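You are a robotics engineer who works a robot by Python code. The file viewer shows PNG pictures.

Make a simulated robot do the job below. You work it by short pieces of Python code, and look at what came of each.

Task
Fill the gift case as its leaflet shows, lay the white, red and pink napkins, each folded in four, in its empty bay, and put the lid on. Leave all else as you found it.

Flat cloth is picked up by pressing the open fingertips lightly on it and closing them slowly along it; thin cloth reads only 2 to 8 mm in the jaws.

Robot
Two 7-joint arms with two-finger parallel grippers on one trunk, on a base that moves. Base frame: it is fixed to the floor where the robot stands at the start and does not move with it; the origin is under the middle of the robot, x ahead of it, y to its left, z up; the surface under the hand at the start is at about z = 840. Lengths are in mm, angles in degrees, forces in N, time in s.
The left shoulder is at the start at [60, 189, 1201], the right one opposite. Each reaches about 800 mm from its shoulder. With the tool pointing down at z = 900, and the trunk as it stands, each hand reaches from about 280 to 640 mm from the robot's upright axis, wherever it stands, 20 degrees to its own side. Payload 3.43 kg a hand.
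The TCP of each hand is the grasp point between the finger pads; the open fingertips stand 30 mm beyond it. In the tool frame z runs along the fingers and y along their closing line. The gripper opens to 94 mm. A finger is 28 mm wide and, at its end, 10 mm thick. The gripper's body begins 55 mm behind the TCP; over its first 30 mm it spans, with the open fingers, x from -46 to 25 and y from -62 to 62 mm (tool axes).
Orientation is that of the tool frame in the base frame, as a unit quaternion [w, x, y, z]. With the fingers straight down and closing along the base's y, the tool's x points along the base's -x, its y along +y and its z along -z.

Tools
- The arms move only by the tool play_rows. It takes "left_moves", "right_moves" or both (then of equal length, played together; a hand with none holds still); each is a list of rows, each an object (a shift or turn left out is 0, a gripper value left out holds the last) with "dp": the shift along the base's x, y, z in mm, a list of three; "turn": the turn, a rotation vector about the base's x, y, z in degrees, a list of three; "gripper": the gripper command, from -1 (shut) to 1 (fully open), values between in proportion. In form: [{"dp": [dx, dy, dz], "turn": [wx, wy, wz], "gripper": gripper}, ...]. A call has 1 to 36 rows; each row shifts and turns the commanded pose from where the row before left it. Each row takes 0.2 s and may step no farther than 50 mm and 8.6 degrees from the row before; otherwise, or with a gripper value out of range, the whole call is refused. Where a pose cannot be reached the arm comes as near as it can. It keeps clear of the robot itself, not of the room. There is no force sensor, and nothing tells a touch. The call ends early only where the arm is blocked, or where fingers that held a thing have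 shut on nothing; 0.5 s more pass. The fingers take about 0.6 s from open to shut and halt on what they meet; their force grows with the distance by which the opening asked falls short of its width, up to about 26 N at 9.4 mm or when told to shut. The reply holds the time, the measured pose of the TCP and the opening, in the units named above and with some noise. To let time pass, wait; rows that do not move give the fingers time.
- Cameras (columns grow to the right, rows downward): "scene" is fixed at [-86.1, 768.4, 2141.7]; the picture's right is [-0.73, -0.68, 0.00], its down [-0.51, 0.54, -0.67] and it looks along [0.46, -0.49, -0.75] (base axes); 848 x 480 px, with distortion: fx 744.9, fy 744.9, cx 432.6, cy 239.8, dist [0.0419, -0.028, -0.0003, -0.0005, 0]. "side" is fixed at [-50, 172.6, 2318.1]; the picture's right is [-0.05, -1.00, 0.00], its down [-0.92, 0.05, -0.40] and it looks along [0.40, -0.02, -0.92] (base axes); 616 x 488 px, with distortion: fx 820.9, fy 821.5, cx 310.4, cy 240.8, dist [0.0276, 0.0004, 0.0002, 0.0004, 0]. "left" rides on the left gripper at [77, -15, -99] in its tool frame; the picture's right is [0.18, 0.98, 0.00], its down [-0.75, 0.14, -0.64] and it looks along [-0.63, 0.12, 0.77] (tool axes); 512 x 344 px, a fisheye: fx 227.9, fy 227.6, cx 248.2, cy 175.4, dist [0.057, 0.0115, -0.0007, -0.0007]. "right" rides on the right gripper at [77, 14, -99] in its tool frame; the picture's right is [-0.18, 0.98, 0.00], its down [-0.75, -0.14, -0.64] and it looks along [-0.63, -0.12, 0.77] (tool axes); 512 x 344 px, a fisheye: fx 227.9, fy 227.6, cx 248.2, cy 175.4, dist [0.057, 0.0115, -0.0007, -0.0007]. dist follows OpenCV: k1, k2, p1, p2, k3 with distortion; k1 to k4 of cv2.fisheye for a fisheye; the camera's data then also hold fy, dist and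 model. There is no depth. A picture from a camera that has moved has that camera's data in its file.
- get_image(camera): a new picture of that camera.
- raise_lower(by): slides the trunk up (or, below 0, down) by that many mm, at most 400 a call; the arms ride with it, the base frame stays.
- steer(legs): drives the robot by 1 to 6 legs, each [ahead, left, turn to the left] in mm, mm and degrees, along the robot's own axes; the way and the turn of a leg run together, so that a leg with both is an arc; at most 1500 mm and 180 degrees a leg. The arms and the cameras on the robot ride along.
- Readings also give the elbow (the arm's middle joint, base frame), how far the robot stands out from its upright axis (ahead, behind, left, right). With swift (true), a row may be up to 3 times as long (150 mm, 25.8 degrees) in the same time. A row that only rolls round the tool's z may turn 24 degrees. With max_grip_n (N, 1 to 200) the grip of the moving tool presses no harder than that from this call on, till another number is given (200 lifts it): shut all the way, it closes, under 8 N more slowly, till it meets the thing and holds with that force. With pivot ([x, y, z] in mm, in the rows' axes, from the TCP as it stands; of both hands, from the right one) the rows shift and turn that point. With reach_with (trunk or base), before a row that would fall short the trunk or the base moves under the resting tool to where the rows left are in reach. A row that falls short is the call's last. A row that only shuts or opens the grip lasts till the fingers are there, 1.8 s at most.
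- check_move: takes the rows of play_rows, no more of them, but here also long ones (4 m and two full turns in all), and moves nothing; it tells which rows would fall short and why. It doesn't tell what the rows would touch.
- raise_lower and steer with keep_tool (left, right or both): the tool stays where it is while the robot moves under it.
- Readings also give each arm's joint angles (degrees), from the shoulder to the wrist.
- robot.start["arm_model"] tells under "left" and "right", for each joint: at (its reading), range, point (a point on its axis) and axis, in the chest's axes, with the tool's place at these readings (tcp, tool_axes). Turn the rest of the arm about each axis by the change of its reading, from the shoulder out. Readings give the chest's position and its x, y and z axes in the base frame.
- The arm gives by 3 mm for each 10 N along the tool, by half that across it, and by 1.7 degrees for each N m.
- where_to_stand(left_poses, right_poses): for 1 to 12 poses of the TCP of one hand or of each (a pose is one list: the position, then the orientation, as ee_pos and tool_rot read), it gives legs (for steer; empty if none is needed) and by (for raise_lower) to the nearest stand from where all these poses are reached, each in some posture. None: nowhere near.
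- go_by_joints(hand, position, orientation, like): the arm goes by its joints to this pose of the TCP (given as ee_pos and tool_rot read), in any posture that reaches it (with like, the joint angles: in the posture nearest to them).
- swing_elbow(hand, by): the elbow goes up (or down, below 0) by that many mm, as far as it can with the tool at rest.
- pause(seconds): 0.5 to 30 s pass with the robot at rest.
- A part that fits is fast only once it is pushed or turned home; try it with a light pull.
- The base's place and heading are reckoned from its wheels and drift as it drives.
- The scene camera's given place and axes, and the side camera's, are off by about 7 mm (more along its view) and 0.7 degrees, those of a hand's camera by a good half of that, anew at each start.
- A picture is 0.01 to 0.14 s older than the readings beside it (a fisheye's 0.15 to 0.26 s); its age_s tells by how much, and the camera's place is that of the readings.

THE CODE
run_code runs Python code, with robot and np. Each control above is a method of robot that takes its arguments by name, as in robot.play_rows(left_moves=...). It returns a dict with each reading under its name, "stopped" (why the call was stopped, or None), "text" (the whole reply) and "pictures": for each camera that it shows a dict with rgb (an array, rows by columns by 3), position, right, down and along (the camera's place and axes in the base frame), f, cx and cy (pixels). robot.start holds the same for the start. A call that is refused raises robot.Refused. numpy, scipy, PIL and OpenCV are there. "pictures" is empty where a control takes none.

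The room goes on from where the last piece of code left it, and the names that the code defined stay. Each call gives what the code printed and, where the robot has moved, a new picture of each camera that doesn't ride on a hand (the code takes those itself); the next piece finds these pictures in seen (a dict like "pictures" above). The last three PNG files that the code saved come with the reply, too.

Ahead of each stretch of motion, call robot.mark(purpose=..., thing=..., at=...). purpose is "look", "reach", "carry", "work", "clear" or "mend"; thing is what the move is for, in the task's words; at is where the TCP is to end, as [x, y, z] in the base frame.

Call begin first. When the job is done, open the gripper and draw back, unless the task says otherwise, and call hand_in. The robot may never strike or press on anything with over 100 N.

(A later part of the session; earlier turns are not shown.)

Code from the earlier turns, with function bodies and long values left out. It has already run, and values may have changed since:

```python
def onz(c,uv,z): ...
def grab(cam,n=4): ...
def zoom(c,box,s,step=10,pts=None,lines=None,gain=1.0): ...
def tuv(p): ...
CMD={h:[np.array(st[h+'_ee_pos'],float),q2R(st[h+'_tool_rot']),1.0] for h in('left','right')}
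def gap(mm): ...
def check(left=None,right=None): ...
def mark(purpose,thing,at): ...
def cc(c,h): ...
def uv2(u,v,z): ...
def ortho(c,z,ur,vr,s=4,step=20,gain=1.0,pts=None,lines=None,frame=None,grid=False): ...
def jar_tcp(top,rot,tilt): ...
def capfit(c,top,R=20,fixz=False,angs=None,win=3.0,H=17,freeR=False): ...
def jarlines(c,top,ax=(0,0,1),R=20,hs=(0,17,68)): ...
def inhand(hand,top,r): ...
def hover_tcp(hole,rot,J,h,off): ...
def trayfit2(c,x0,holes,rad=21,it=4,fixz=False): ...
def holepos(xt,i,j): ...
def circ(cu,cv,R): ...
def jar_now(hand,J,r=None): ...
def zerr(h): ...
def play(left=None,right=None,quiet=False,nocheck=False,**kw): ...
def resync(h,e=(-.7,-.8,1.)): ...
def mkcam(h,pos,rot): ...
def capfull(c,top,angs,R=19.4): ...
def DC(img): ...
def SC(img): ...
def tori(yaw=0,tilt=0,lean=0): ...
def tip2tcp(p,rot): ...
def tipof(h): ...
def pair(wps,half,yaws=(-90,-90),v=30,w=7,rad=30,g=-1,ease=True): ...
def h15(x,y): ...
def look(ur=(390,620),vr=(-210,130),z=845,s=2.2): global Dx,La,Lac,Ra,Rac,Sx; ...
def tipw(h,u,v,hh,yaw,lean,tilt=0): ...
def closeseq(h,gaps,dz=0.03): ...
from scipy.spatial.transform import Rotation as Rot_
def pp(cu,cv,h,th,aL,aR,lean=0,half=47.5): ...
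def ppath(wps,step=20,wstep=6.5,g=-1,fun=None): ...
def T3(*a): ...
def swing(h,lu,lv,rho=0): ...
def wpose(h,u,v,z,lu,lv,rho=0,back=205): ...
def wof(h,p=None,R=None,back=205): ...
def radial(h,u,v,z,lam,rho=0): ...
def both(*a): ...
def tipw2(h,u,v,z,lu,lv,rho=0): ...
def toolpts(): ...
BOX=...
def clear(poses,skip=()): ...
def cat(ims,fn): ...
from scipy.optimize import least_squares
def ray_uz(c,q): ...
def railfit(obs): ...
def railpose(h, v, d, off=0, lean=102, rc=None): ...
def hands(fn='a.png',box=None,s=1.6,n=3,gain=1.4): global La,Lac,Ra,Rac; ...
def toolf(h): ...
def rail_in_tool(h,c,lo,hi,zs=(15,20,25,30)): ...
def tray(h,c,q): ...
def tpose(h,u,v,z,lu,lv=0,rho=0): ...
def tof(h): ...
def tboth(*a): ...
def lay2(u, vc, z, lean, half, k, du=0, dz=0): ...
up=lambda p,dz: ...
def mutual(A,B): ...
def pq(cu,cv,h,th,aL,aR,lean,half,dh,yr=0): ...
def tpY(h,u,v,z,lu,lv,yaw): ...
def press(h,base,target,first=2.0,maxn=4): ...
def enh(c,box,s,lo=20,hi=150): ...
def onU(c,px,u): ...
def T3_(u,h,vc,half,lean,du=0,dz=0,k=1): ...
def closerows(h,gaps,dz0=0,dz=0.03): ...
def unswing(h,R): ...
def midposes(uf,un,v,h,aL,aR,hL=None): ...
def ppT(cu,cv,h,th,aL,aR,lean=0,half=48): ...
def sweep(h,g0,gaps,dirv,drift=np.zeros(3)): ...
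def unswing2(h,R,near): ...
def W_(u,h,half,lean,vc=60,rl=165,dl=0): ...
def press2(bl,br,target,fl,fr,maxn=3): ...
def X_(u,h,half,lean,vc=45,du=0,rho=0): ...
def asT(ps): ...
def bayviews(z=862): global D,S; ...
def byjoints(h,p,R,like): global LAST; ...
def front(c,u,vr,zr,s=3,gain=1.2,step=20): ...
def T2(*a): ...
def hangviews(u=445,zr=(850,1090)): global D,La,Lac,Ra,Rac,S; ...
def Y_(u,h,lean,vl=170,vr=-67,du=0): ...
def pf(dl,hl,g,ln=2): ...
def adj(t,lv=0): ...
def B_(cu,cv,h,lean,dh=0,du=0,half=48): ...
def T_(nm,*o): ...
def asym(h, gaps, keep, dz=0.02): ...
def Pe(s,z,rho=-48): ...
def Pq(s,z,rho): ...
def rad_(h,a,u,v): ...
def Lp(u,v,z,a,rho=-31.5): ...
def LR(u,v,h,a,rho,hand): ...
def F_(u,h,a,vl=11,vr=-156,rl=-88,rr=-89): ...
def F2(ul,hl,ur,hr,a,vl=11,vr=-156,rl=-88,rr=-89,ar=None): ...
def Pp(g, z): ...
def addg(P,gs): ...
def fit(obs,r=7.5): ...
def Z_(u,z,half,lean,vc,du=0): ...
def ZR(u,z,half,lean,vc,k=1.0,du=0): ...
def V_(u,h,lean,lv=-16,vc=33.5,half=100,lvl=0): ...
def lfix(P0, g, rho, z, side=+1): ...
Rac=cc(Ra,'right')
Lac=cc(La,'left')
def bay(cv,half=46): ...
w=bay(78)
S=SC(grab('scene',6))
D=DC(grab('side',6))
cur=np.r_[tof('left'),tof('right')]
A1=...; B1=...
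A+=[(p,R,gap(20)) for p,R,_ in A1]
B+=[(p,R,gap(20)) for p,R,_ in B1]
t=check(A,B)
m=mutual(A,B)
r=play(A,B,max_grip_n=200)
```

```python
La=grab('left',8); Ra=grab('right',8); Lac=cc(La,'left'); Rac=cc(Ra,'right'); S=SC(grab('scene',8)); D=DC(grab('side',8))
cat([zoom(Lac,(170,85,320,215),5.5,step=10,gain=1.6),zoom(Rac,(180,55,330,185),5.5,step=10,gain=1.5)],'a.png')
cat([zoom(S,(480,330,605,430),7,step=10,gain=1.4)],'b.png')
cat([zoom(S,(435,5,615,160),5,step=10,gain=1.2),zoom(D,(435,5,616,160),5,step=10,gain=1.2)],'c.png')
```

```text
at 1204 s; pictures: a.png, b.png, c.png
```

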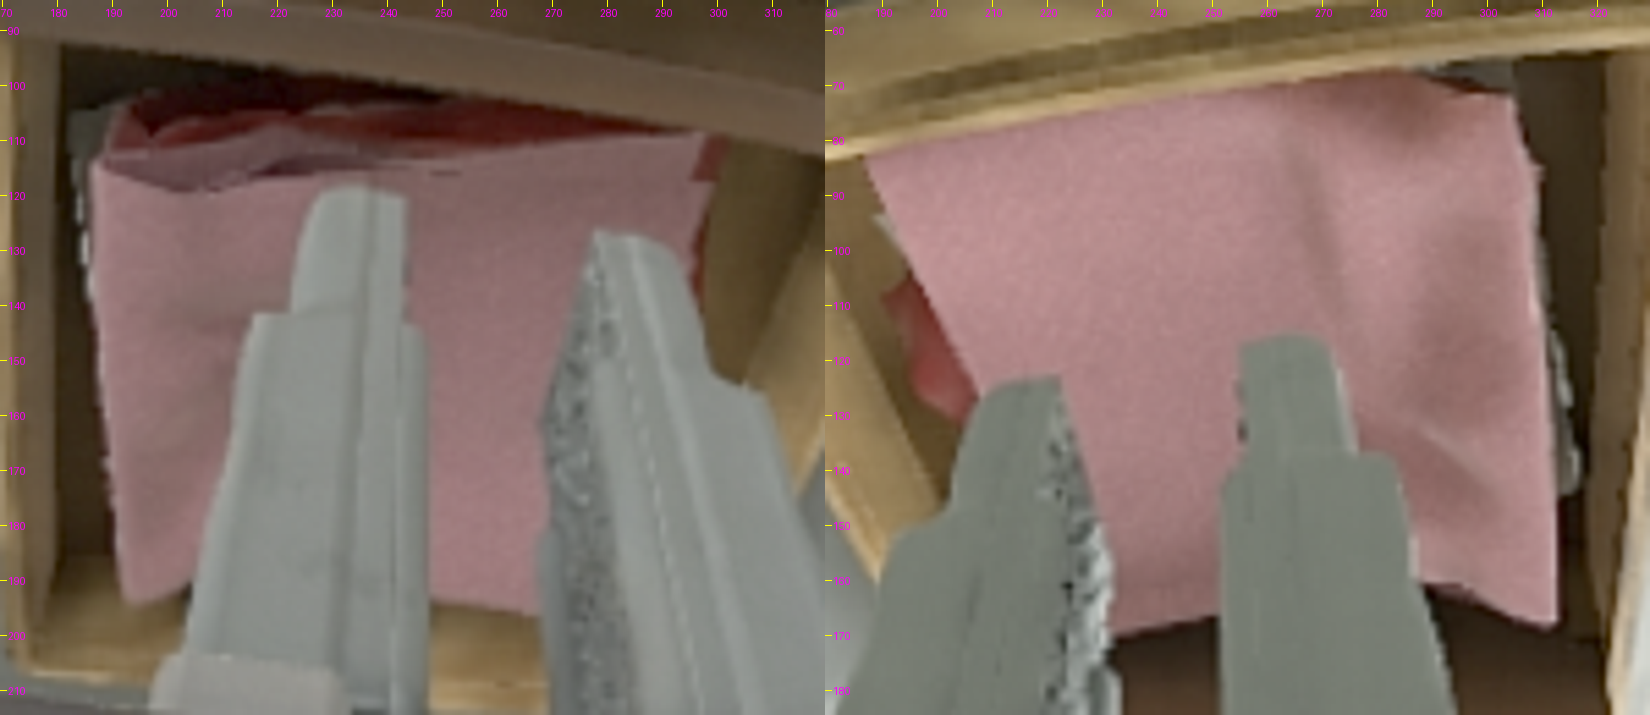

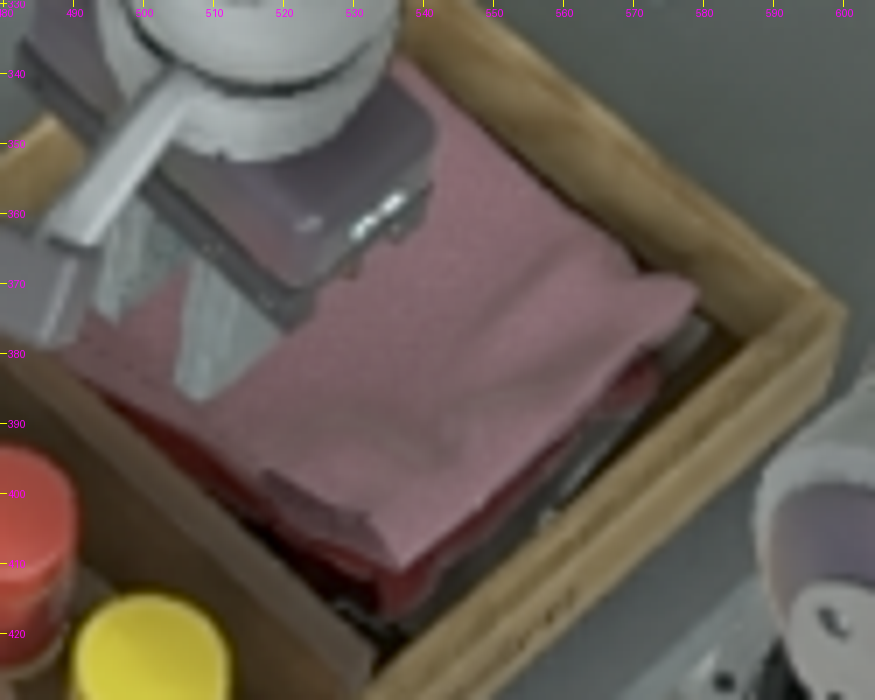

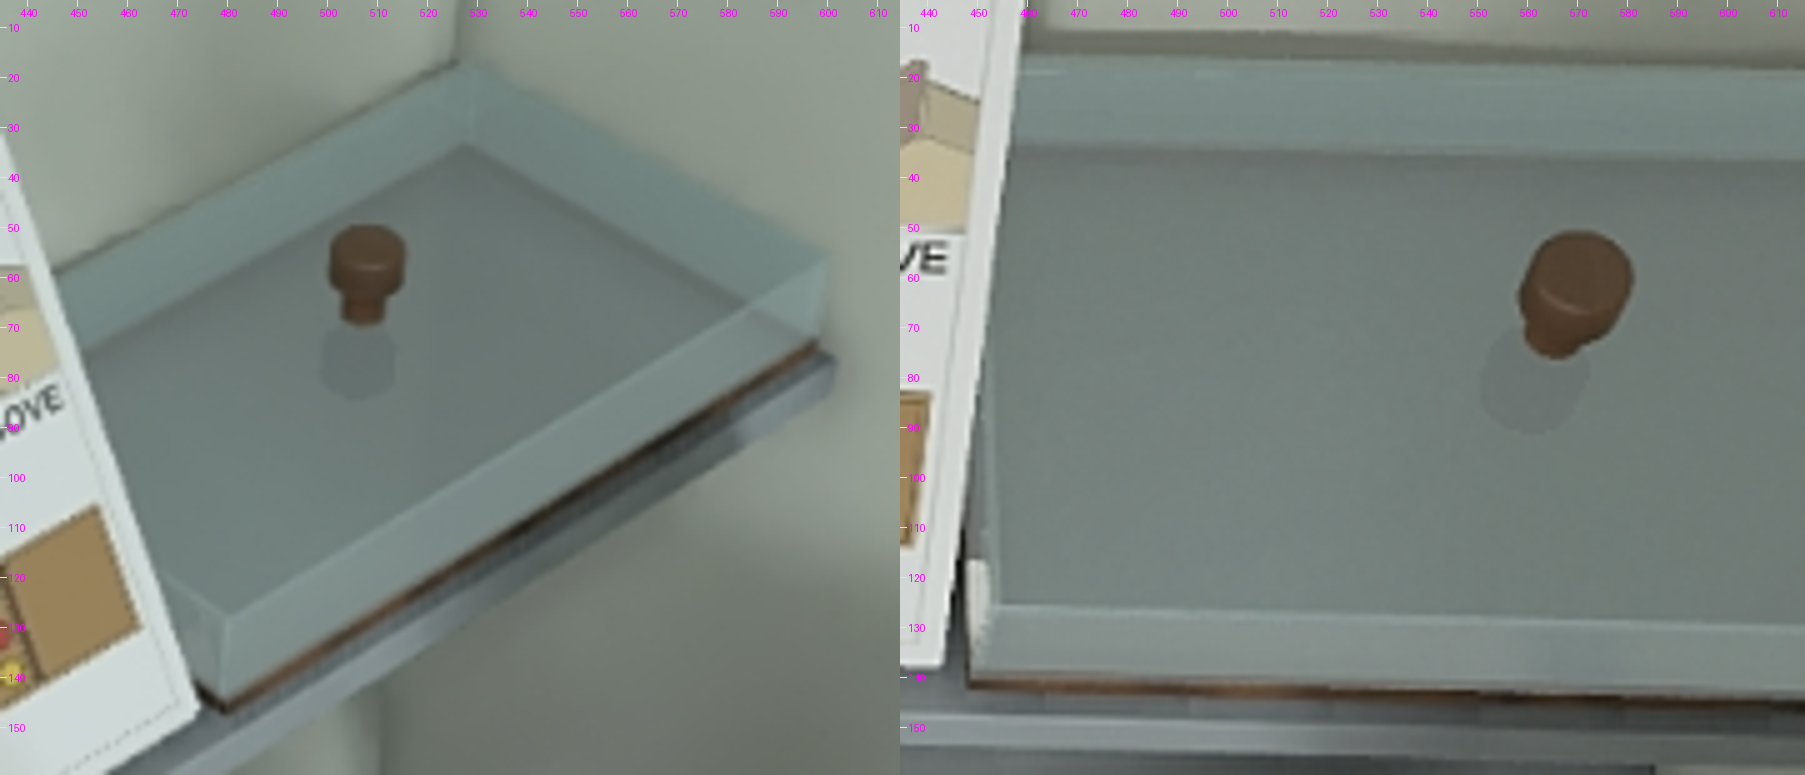

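```python
T_('pink near-left',(Lac,(186.5,115)),(Rac,(312,168)),(S,(537,410.5)))
T_('pink near-right',(Lac,(193,194)),(Rac,(304,72)),(S,(579,371.5)))
T_('pink far-right',(Rac,(187,83)),(D,(411.5,342)))
print('--- lid')
T_('knob top',(S,(508,53.7)),(D,(570.8,58.8)))
T_('knob foot',(S,(507,66.8)),(D,(565.8,70.5)))
T_('near-left top',(S,(480,127.5)),(D,(454.5,125.6)))
T_('near-left bottom',(S,(479.2,147.3)),(D,(448,142.2)))
for nm,q in (('NL top',(480,127.5)),('NR top',(600,56)),('FR top',(530,16))): print(nm,[tuv(onz(S,q,z)).round(1) for z in (1285,1290)])
for nm,q in (('NL bot',(479.2,147.3)),('NR bot',(598.3,74.3)),('FR bot',(527.5,33))): print(nm,tuv(onz(S,q,1243)).round(1))
for nm,q in (('NL top',(454.5,125.6)),('N top r',(615,129.8)),('F top l',(460,15.5)),('F top r',(615,18.5))): print(nm,[tuv(onz(D,q,z)).round(1) for z in (1285,1290)])
for nm,q in (('NL bot',(448,142.2)),('N bot r',(615,146.8))): print(nm,tuv(onz(D,q,1243)).round(1))
print(BOX)
```

```text
pink near-left [232.3 148.9 900.9] [2.8 2.9 1.3]
pink near-right [240.5  15.7 883. ] [2.8 2.9 1.6]
pink far-right [362.1  12.9 874.2] [1.5 1.5]
--- lid
knob top [ 662.9 -176.3 1315.1] [0.1 0.1]
knob foot [ 664.5 -178.  1283.8] [0.4 0.4]
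near-left top [ 568.1  -10.6 1281.9] [0.8 0.8]
near-left bottom [ 564.9   -7.4 1239.4] [0.4 0.4]
NL top [array([ 566.5,   -8. , 1285. ]), array([ 562.3,   -3.6, 1290. ])]
NR top [array([ 562.7, -337.8, 1285. ]), array([ 558.6, -331.5, 1290. ])]
FR top [array([ 757.1, -343.3, 1285. ]), array([ 751.8, -336.9, 1290. ])]
NL bot [ 562.5   -4.4 1243. ]
NR bot [ 559.2 -338.8 1243. ]
FR bot [ 759.3 -343.4 1243. ]
NL top [array([ 565.4,  -10.2, 1285. ]), array([ 562.3,   -9.3, 1290. ])]
N top r [array([ 564. , -238.2, 1285. ]), array([ 560.9, -236.2, 1290. ])]
F top l [array([ 761.4,  -25.5, 1285. ]), array([ 757.4,  -24.5, 1290. ])]
F top r [array([ 760.5, -259.8, 1285. ]), array([ 756.4, -257.7, 1290. ])]
NL bot [ 562.4   -6.8 1243. ]
N bot r [ 560.8 -251.6 1243. ]
{'shelf': ((548, 776), (-345, 400), (1228, 1243)), 'leaflet': ((548, 776), (-5, 395), (1243, 1560)), 'wshelf': ((465, 800), (400, 900), (1245, 1275)), 'wall': ((-200, 800), (-900, -341), (0, 3000)), 'case': ((207, 407), (-10, 328), (840, 893)), 'jars': ((225, 390), (178, 310), (840, 916)), 'table': ((180, 776), (-345, 395), (700, 840))}
at 1204 s; pictures: none, as the robot has not moved
```

```python
am=robot.start['arm_model']
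print([ (j['range']) for j in am['right']['joints']] if 'joints' in am['right'] else am['right'])
print(r['text'][:1500])
def wts(h,poses):
    L=[[float(x) for x in p]+[float(x) for x in np.roll(R.as_quat(),1)] for p,R in poses]
    return robot.where_to_stand(**{h+'_poses':L})
for lean in (0,10,20,30,45):
    for rho in (-90,90):
        P=[tpose('right',663,-176.5,1289,lean,0,rho),tpose('right',430,-170,1305,lean,0,rho),tpose('right',307,159,930,lean,0,rho)]
        o=wts('right',P); o1=wts('right',P[:2])
        print(lean,rho,{k:o.get(k) for k in ('legs','by')},{k:o1.get(k) for k in ('legs','by')})
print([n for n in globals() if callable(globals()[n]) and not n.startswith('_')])
```

```text
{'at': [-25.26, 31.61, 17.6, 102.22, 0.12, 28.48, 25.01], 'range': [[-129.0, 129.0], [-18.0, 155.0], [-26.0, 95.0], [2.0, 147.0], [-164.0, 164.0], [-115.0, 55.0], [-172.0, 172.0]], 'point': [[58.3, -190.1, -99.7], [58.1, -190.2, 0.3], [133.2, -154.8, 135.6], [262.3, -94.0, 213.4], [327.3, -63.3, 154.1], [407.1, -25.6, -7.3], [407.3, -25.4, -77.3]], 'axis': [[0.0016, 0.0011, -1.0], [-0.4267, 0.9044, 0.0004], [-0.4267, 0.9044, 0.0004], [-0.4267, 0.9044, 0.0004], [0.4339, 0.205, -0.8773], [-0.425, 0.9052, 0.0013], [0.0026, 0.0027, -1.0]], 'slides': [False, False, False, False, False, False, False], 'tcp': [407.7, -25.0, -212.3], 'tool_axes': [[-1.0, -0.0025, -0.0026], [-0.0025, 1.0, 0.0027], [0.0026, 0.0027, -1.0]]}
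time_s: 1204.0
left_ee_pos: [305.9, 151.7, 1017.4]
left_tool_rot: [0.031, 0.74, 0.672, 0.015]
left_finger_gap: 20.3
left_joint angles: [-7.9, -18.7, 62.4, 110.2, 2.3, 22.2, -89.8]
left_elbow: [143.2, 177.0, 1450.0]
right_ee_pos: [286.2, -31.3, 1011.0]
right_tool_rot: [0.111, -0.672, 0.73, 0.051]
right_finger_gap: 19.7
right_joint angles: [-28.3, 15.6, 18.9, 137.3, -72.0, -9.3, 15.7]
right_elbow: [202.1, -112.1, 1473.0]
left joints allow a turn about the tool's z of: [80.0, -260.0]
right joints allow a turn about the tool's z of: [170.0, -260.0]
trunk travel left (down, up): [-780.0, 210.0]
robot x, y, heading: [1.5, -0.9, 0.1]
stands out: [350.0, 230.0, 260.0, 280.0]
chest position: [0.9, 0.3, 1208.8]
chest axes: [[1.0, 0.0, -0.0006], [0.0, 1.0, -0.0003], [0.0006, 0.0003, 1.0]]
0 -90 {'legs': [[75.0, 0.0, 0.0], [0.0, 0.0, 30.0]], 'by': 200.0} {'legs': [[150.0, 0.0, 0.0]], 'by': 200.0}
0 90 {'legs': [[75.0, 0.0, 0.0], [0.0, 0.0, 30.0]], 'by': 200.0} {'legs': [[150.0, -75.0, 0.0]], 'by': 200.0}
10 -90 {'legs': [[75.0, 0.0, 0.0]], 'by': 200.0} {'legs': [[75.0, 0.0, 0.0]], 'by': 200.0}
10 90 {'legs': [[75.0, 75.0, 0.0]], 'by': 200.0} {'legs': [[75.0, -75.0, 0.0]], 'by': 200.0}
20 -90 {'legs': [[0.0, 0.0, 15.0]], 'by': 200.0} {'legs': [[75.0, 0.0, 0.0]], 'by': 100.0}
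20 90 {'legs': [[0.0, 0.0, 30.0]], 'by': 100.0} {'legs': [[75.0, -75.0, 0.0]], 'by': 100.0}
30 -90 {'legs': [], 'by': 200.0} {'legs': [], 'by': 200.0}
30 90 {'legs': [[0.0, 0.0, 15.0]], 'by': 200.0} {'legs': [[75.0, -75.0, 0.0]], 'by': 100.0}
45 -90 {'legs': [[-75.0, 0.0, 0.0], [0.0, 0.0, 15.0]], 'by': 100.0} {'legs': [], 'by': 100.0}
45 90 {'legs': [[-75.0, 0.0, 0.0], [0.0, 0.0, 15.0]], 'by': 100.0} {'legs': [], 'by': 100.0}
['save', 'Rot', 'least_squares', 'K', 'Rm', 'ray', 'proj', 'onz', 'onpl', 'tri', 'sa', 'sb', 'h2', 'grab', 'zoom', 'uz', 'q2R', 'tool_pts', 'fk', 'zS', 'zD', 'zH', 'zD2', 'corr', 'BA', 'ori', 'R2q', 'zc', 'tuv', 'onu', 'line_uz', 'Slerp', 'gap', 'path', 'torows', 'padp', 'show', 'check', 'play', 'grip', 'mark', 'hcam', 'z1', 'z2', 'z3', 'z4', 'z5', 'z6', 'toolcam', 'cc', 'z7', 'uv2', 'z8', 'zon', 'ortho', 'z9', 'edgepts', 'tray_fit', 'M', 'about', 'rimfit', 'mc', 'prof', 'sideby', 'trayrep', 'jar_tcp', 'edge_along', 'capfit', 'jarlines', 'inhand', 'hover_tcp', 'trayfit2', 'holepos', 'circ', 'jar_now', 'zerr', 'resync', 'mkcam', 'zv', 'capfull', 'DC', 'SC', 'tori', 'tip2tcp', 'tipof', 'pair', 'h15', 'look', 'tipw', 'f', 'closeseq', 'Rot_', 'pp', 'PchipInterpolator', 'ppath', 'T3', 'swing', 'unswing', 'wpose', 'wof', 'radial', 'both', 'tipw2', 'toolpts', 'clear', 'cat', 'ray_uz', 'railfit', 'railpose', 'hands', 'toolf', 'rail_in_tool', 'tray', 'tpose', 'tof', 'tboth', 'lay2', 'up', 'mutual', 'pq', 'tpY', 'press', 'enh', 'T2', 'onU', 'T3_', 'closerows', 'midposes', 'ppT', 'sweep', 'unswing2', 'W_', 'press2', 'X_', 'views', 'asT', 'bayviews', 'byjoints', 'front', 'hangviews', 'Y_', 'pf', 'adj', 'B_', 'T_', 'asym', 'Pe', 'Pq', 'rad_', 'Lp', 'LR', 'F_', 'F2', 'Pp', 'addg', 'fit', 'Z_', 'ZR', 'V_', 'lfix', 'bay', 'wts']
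at 1204 s; pictures: scene, side
```

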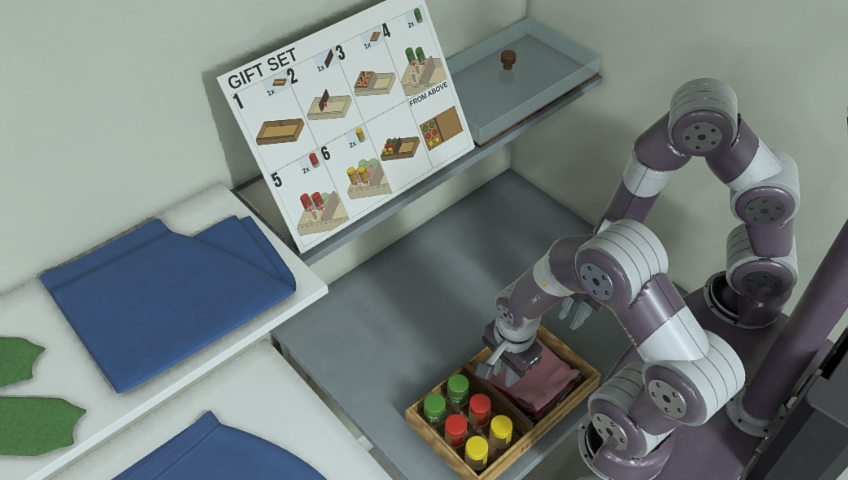

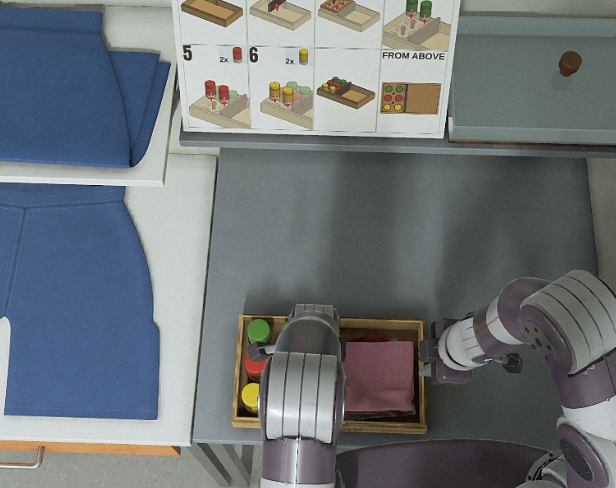

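```python
def FK(h,J,chest):
    m=am[h]; R=Rot_.identity(); p=np.array(m['tcp'],float); Rt=Rot_.from_matrix(np.array(m['tool_axes']).T)
    pts=[np.array(x,float) for x in m['point']]
    for i in range(6,-1,-1):
        Q=Rot_.from_rotvec(np.array(m['axis'][i])/np.linalg.norm(m['axis'][i])*np.radians(J[i]-m['at'][i]))
        o=np.array(m['point'][i]); p=o+Q.apply(p-o); Rt=Q*Rt
        for k in range(i+1,7): pts[k]=o+Q.apply(pts[k]-o)
    return p+chest,Rt,[x+chest for x in pts]
J0=[-28.3, 15.6, 18.9, 137.3, -72.0, -9.3, 15.7]; ch=np.array([0.9,0.3,1208.8])
p,R,pts=FK('right',J0,ch); print(p,(R*CMD['right'][1].inv()).magnitude()*57.3,pts[3])
def IK(h,p,R,J0,chest,w=0.02):
    rg=np.array(am[h]['range']); J0=np.clip(J0,rg[:,0]+1,rg[:,1]-1); mid=rg.mean(1); hw=(rg[:,1]-rg[:,0])/2
    def f(J):
        q,Q,_=FK(h,J,chest); return np.r_[q-p,(Q*R.inv()).as_rotvec()*300,w*(J-J0)*0.3,1.0*((J-mid)/hw)**4]
    s=least_squares(f,J0,bounds=(rg[:,0],rg[:,1])); return s.x,np.linalg.norm(s.fun[:6]),np.min(np.minimum(s.x-rg[:,0],rg[:,1]-s.x))
def lidR(lean,az,far):
    a=np.radians(az); return swing('right',lean*np.cos(a),lean*np.sin(a),(90 if far else -90)+az)
def lidpose(u,v,z,lean,az,far):
    # (u,v,z): middle of the knob's head
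    R=lidR(lean,az,far); return uv2(u,v,z)-16*R.apply([0,0,1]),R
ch2=ch+np.array([0,0,205])
for far in (0,1):
  for lean in (20,25,30,35):
    for az in ((0,15,30) if not far else (-30,-15,15,30)):
        J=np.array([0,50,40,40,0,40,0 if not far else (150 if az<0 else -150)],float); out=[]
        if far:
            best=None
            for j7 in (150,-150):
                J[6]=j7; s=IK('right',*lidpose(663,-176,1307,lean,az,far),J,ch2)
                if best is None or s[1]<best[1]: best=s
            J=best[0]
        for q in ((663,-176,1307),(663,-176,1325),(430,-170,1325),(400,-60,1200),(350,60,1080),(307,159,1000),(307,159,948)):
            J,e,mg=IK('right',*lidpose(*q,lean,az,far),J,ch2); out.append((round(e),round(mg)))
            if q[0]==663 and q[2]==1307: Js=J.round()
        print(far,lean,az,out,Js,J.round())
```

```text
[ 284.8  -32.5 1012.2] 0.4207690584920237 [ 200.6 -113.8 1473.5]
0 20 0 [(0, 11), (0, 9), (0, 20), (0, 16), (0, 21), (0, 30), (0, 29)] [ 4. 44.  7. 66. -1. 44.  1.] [-60.  54.  66.  39. -57.  22. 120.]
0 20 15 [(0, 10), (0, 8), (0, 20), (0, 25), (0, 43), (0, 49), (0, 50)] [  7.  45.   6.  66.   8.  45. -21.] [-59.  70.  24.  82.  59. -17. -11.]
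0 20 30 [(0, 6), (0, 3), (0, 22), (0, 17), (0, 22), (0, 41), (0, 40)] [  9.  48.   2.  64.  14.  49. -41.] [-56.  56.  55.  60.  54. -13. -23.]
0 25 0 [(0, 19), (0, 18), (0, 17), (0, 10), (0, 18), (0, 26), (0, 25)] [ 4. 36. 17. 66. -1. 36.  1.] [-63.  54.  70.  35. -66.  25. 130.]
0 25 15 [(0, 18), (0, 16), (0, 18), (0, 24), (0, 42), (0, 54), (0, 54)] [  7.  37.  15.  66.  12.  37. -25.] [-61.  69.  28.  80.  56. -23.  -5.]
0 25 30 [(0, 12), (0, 10), (0, 20), (0, 6), (29, 0), (0, 13), (0, 23)] [ 10.  42.   9.  67.  20.  43. -47.] [-58.  50.  72.  46.  58. -16. -26.]
0 30 0 [(0, 27), (0, 26), (0, 14), (0, 21), (0, 42), (0, 49), (0, 48)] [ 4. 28. 29. 64. -1. 28.  2.] [-65.  74.  22.  79.  79. -29.  -9.]
0 30 15 [(0, 24), (0, 23), (0, 14), (20, 0), (71, 0), (0, 17), (0, 27)] [  8.  30.  28.  64.  17.  31. -30.] [-63.  54.  68.  46.  76. -24. -25.]
0 30 30 [(0, 17), (0, 16), (0, 18), (0, 1), (41, 0), (0, 15), (0, 26)] [ 11.  36.  20.  65.  28.  38. -55.] [-60.  52.  69.  51.  45. -24. -12.]
0 35 0 [(0, 34), (0, 33), (0, 1), (0, 8), (0, 12), (0, 21), (0, 21)] [ 4. 23. 38. 64. -2. 21.  2.] [-68.  57.  72.  30. -77.  34. 145.]
0 35 15 [(0, 29), (0, 29), (0, 9), (29, 0), (87, 0), (0, 17), (0, 28)] [  8.  22.  40.  59.  24.  26. -37.] [-65.  56.  67.  47.  70. -30. -17.]
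0 35 30 [(0, 20), (0, 21), (0, 15), (0, 2), (51, 0), (84, 0), (83, 0)] [ 12.  29.  33.  60.  37.  35. -63.] [ -48.   52.   95.    7.  164.    0. -144.]
1 20 -30 [(0, 5), (0, 3), (0, 22), (0, 32), (0, 33), (0, 27), (0, 29)] [   0.   50.   -2.   67.  -15.   50. -137.] [-61.  75.  20.  70. -49.  26. -37.]
1 20 -15 [(0, 10), (0, 8), (0, 20), (0, 24), (0, 36), (0, 31), (0, 32)] [   2.   47.   -0.   69.   -9.   45. -157.] [-61.  66.  37.  62. -60.  23. -41.]
1 20 15 [(0, 11), (0, 8), (0, 19), (0, 23), (0, 21), (0, 30), (0, 27)] [  7.  47.  -0.  69.   8.  44. 159.] [-59.  52.  68.  43. 104. -15. 123.]
1 20 30 [(0, 6), (0, 3), (0, 21), (0, 17), (0, 13), (0, 24), (0, 21)] [  9.  50.  -2.  67.  14.  49. 139.] [-56.  49.  74.  41.  89. -10. 121.]
1 25 -30 [(0, 12), (0, 10), (0, 20), (0, 31), (0, 28), (0, 23), (0, 24)] [  -1.   46.    1.   71.  -22.   43. -130.] [-64.  80.  13.  72. -54.  31. -30.]
1 25 -15 [(0, 19), (0, 16), (0, 18), (0, 23), (0, 31), (0, 28), (0, 28)] [   2.   43.    3.   74.  -13.   36. -152.] [-64.  69.  33.  65. -68.  27. -31.]
1 25 15 [(0, 17), (0, 16), (0, 17), (0, 9), (0, 15), (0, 22), (0, 20)] [  7.  43.   3.  74.  12.  36. 155.] [-61.  51.  75.  37.  94. -19. 134.]
1 25 30 [(0, 13), (0, 11), (0, 19), (0, 7), (29, 0), (0, 10), (0, 14)] [ 10.  46.   2.  72.  21.  42. 132.] [-58.  47.  81.  35.  72. -14. 139.]
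1 30 -30 [(0, 18), (0, 16), (0, 19), (0, 27), (0, 24), (0, 19), (0, 19)] [  -2.   42.    5.   74.  -30.   37. -122.] [-66.  84.   8.  73. -57.  36. -26.]
1 30 -15 [(0, 26), (0, 24), (0, 16), (0, 24), (0, 26), (0, 23), (0, 24)] [   1.   39.    7.   78.  -20.   29. -145.] [-66.  73.  27.  68. -73.  31. -23.]
1 30 15 [(0, 24), (0, 22), (0, 15), (20, 0), (71, 0), (0, 13), (0, 17)] [  8.  39.   7.  79.  19.  28. 148.] [-63.  51.  78.  34.  86. -24. 144.]
1 30 30 [(0, 19), (0, 17), (0, 18), (0, 11), (41, 0), (0, 9), (0, 13)] [ 11.  42.   6.  75.  29.  36. 124.] [-60.  48.  82.  36.  58. -20. 155.]
1 35 -30 [(0, 22), (0, 20), (0, 17), (0, 22), (0, 19), (0, 14), (0, 14)] [  -3.   37.   14.   74.  -41.   33. -111.] [-68.  88.   4.  72. -58.  41. -24.]
1 35 -15 [(0, 33), (0, 31), (0, 13), (0, 25), (0, 21), (0, 18), (0, 19)] [   0.   35.   12.   81.  -32.   22. -133.] [-69.  77.  22.  69. -76.  36. -19.]
1 35 15 [(0, 34), (0, 31), (0, 11), (29, 0), (87, 0), (0, 12), (0, 16)] [  8.  36.  10.  82.  30.  21. 137.] [-65.  52.  79.  32.  80. -29. 152.]
1 35 30 [(0, 23), (0, 22), (0, 16), (0, 3), (51, 0), (84, 0), (83, 0)] [ 12.  36.  15.  74.  40.  32. 113.] [-48.  52.  95.   7. 164.   0.  36.]
at 1204 s; pictures: none, as the robot has not moved
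```

```python
cur=np.r_[tof('left'),tof('right')]; print(cur.round(1))
wps=[cur,(255,140,935,3,-1,0, 320,-60,995,6,8,15),(245,130,900,3,0,0, 350,-130,1010,7,2,35),(245,130,874,3,0,0, 360,-160,1015,8,0,45)]
A,B=ppath(wps,step=14,wstep=6.5,fun=tboth); n=len(A)
A=[(p,R,gap(0)) for p,R,_ in A]; B=[(p,R,gap(min(56,20+6*i))) for i,(p,R,_) in enumerate(B)]
t=check(A,B); m=mutual(A,B); print(n,t,min(m),clear(A),clear(B))
if 'every row' in t and min(m)>=17:
    mark('work','pink napkin',A[-1][0])
    r=play(A,B)
    La=grab('left',6); Lac=cc(La,'left')
    cat([zoom(Lac,(150,60,420,230),5,step=10,gain=1.6)],'a.png')
```

```text
[291.  178.  983.5   4.   -1.   -0.  289.    2.  980.    3.9  13.5   0.5]
16 right hand would fall short: row 13 (row 13: joint 4, 5 at its end (1 is at the shoulder); short by 12.0 mm and 4.0 degrees; another posture of the arm reaches the last pose; with reach_with the robot looks for a place from which the rows are in reach) 106 {'shelf': (228, 0), 'leaflet': (229, 0), 'wshelf': (232, 0), 'wall': (423, 11), 'case': (0, 13), 'jars': (29, 6), 'table': (33, 15)} {'shelf': (131, 15), 'leaflet': (209, 12), 'wshelf': (423, 0), 'wall': (91, 15), 'case': (83, 0), 'jars': (179, 0), 'table': (136, 0)}
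at 1204 s; pictures: scene, side
```

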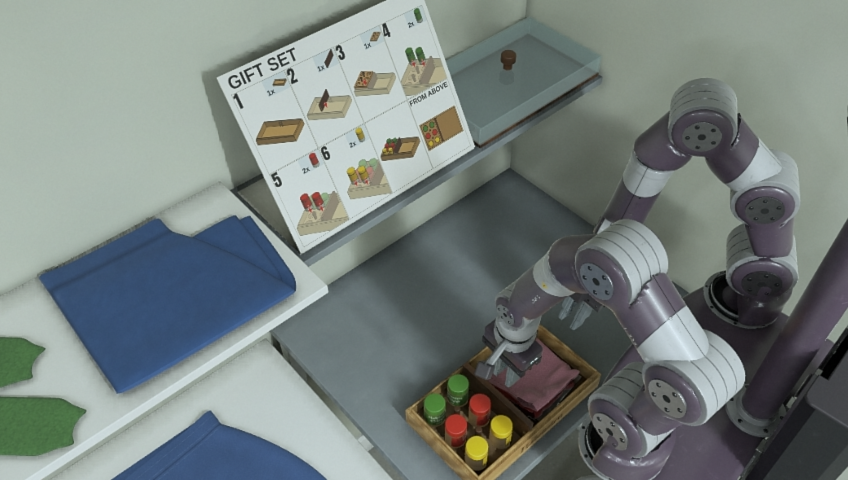

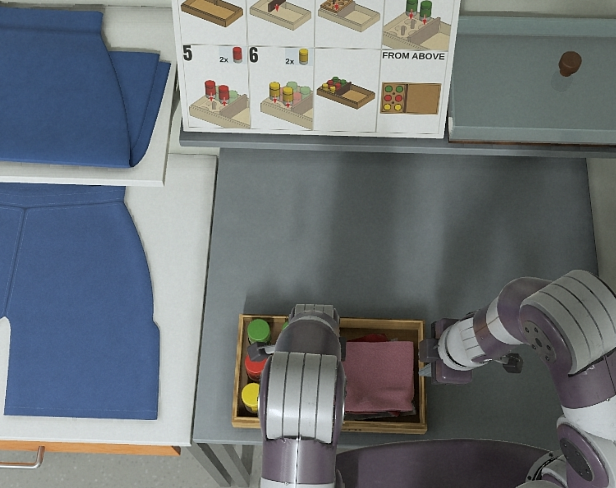

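```python
R_=tuple(cur[6:])
wps=[cur,(258,142,935,3,-1,0)+R_,(245,131,900,3,0,0)+R_,(245,131,873,3,0,0)+R_]
A,B=ppath(wps,step=14,wstep=6.5,fun=tboth); n=len(A)
A=[(p,R,gap(0)) for p,R,_ in A]
t=check(A,None); m=mutual(A,[CMD['right']]); print(n,t,min(m),clear(A))
assert 'every row' in t and min(m)>=17
mark('work','pink napkin',A[-1][0])
r=play(A,None)
print(zerr('left'))
if zerr('left')<5.2:
    A=[(*tpose('left',245,131,z,3,0,0),gap(0)) for z in (869,866,864)]
    r=play(A,None); print(zerr('left'))
La=grab('left',6); Lac=cc(La,'left'); Ra=grab('right',6); Rac=cc(Ra,'right')
cat([zoom(Lac,(170,60,420,230),3.5,step=10,gain=1.6),zoom(Rac,(150,40,400,210),3.5,step=10,gain=1.5)],'a.png')
```

```text
12 every row is in reach 58 {'shelf': (228, 0), 'leaflet': (229, 0), 'wshelf': (231, 0), 'wall': (424, 8), 'case': (0, 9), 'jars': (28, 6), 'table': (32, 11)}
left [256.5 108.5 907. ] err [2.  0.5 4. ] [-0.3  0.1 -0.4] gap 0.0 J [-23.0, 15.0, 55.9, 116.7, 3.5, -10.5, -76.0] elb [246.0, 110.0, 1385.0]
right [ 286.   -31.7 1010.7] err [ 0.7 -0.2  1.6] [-0.1 -0.2 -0. ] gap 19.7 J [-28.4, 11.3, 26.9, 132.6, -78.5, -9.0, 22.4] elb [197.9, -114.1, 1472.1]
t 1206.7 chest [1.3, -0.1, 1212.3] stopped None
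4.041113957362768
left [256.4 108.4 898.3] err [1.9 0.4 4.3] [-0.3  0.1 -0.4] gap 0.0 J [-23.0, 16.8, 56.9, 115.1, 3.2, -11.6, -75.7] elb [251.2, 108.0, 1375.9]
right [ 285.9  -31.7 1010.7] err [ 0.6 -0.2  1.6] [-0.1 -0.2 -0. ] gap 19.7 J [-28.3, 11.3, 26.9, 132.6, -78.5, -9.0, 22.4] elb [197.9, -114.1, 1472.1]
t 1207.6 chest [1.1, 0.0, 1212.3] stopped None
4.341113957362722
at 1208 s; pictures: scene, side, a.png
```

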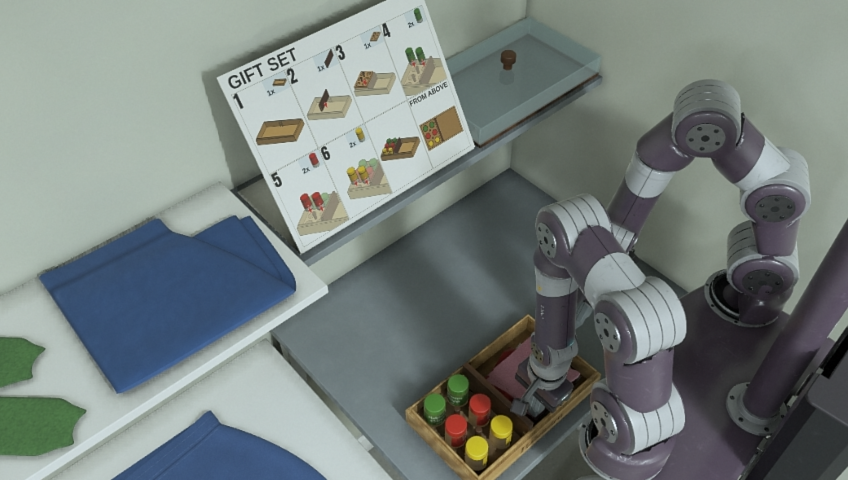

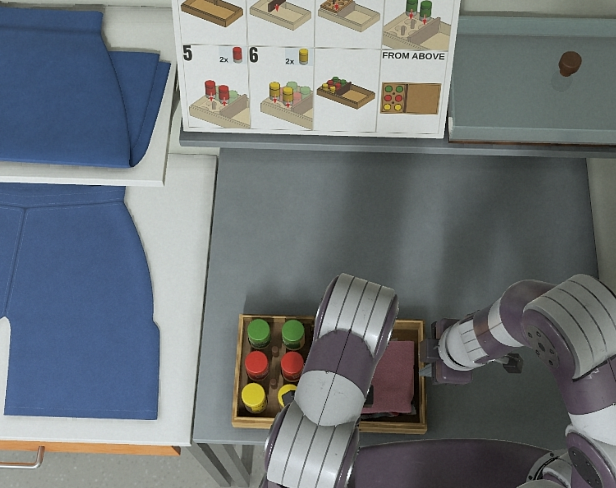

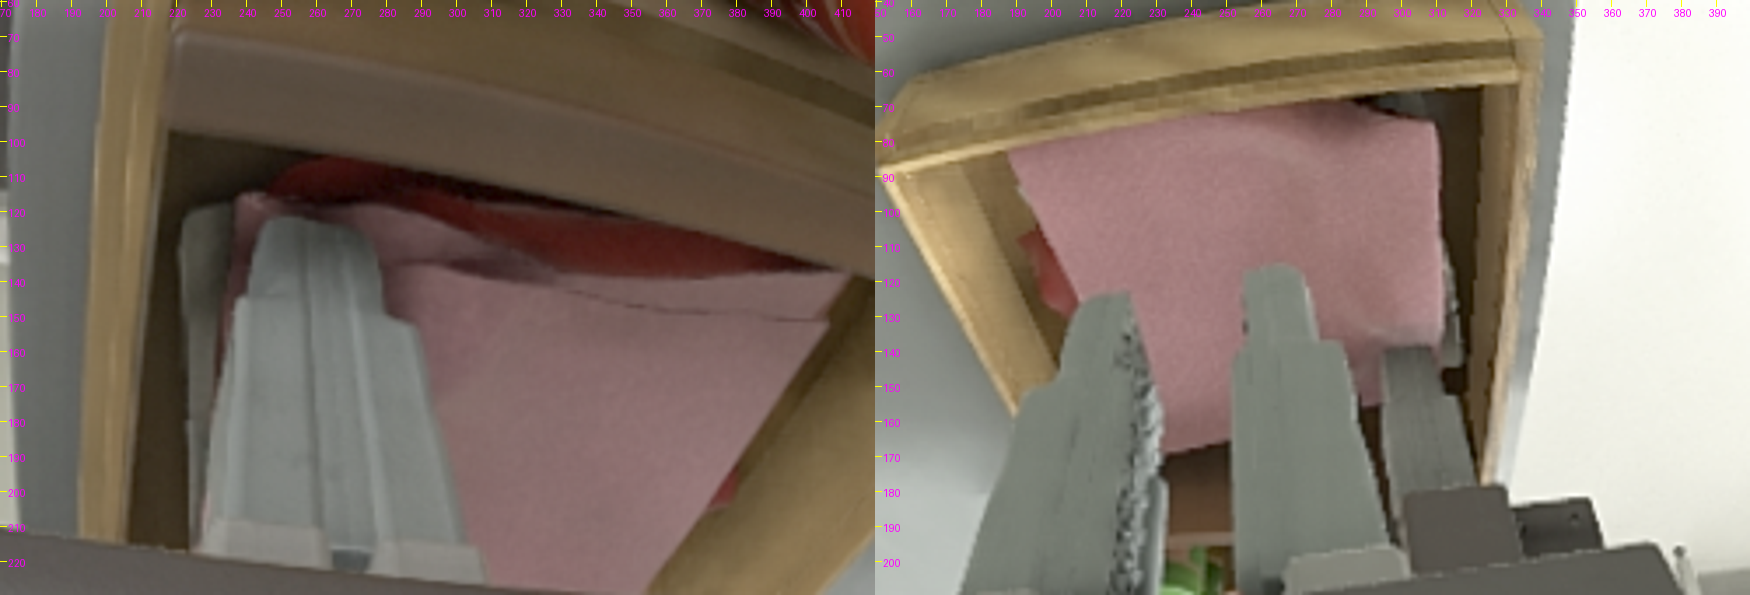

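```python
A=[(*tpose('left',245,131,z,3,0,0),gap(0)) for z in (861.5,860)]
r=play(A,None); print(zerr('left'))
cur=np.r_[tof('left'),tof('right')]; R_=tuple(cur[6:])
wps=[cur,(246,131,905,3,0,0)+R_,(262,170,965,2,0,0)+R_,(290,300,985,0,0,0)+R_,(285,430,975,0,0,0)+R_]
A,B=ppath(wps,step=28,wstep=6.5,fun=tboth); n=len(A)
A=[(p,R,gap(0) if i<5 else 1) for i,(p,R,_) in enumerate(A)]
t=check(A,None); m=mutual(A,[CMD['right']]); print(n,t,min(m),clear(A))
assert 'every row' in t and min(m)>=17
mark('clear','pink napkin',A[-1][0])
r=play(A,None)
bayviews(870)
```

```text
left [256.7 108.4 894.4] err [2.2 0.4 4.4] [-0.3  0.1 -0.4] gap 0.0 J [-23.0, 17.6, 57.3, 114.3, 3.1, -12.1, -75.6] elb [254.0, 107.1, 1372.1]
right [ 285.9  -31.7 1010.7] err [ 0.6 -0.2  1.6] [-0.1 -0.2 -0. ] gap 19.7 J [-28.3, 11.3, 26.9, 132.6, -78.5, -9.0, 22.4] elb [197.9, -114.1, 1472.1]
t 1208.6 chest [1.1, -0.1, 1212.3] stopped None
4.441113957362745
17 every row is in reach 58 {'shelf': (210, 10), 'leaflet': (210, 10), 'wshelf': (129, 14), 'wall': (424, 0), 'case': (0, 0), 'jars': (30, 3), 'table': (28, 0)}
left [ 324.8  402.6 1009.7] err [1.3 0.8 4.7] [ 0.   0.  -0.3] gap 94.1 J [38.9, 28.4, 11.0, 118.1, -0.1, 22.5, -134.4] elb [218.0, 316.2, 1453.1]
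right [ 286.   -30.7 1010.7] err [0.7 0.8 1.6] [-0.2 -0.2 -0. ] gap 19.7 J [-28.3, 11.5, 26.4, 132.9, -78.7, -9.0, 22.6] elb [197.9, -114.1, 1472.1]
t 1213.1 chest [1.4, 1.3, 1211.9] stopped None
at 1213 s; pictures: scene, side, a.png, b.png, c.png
```

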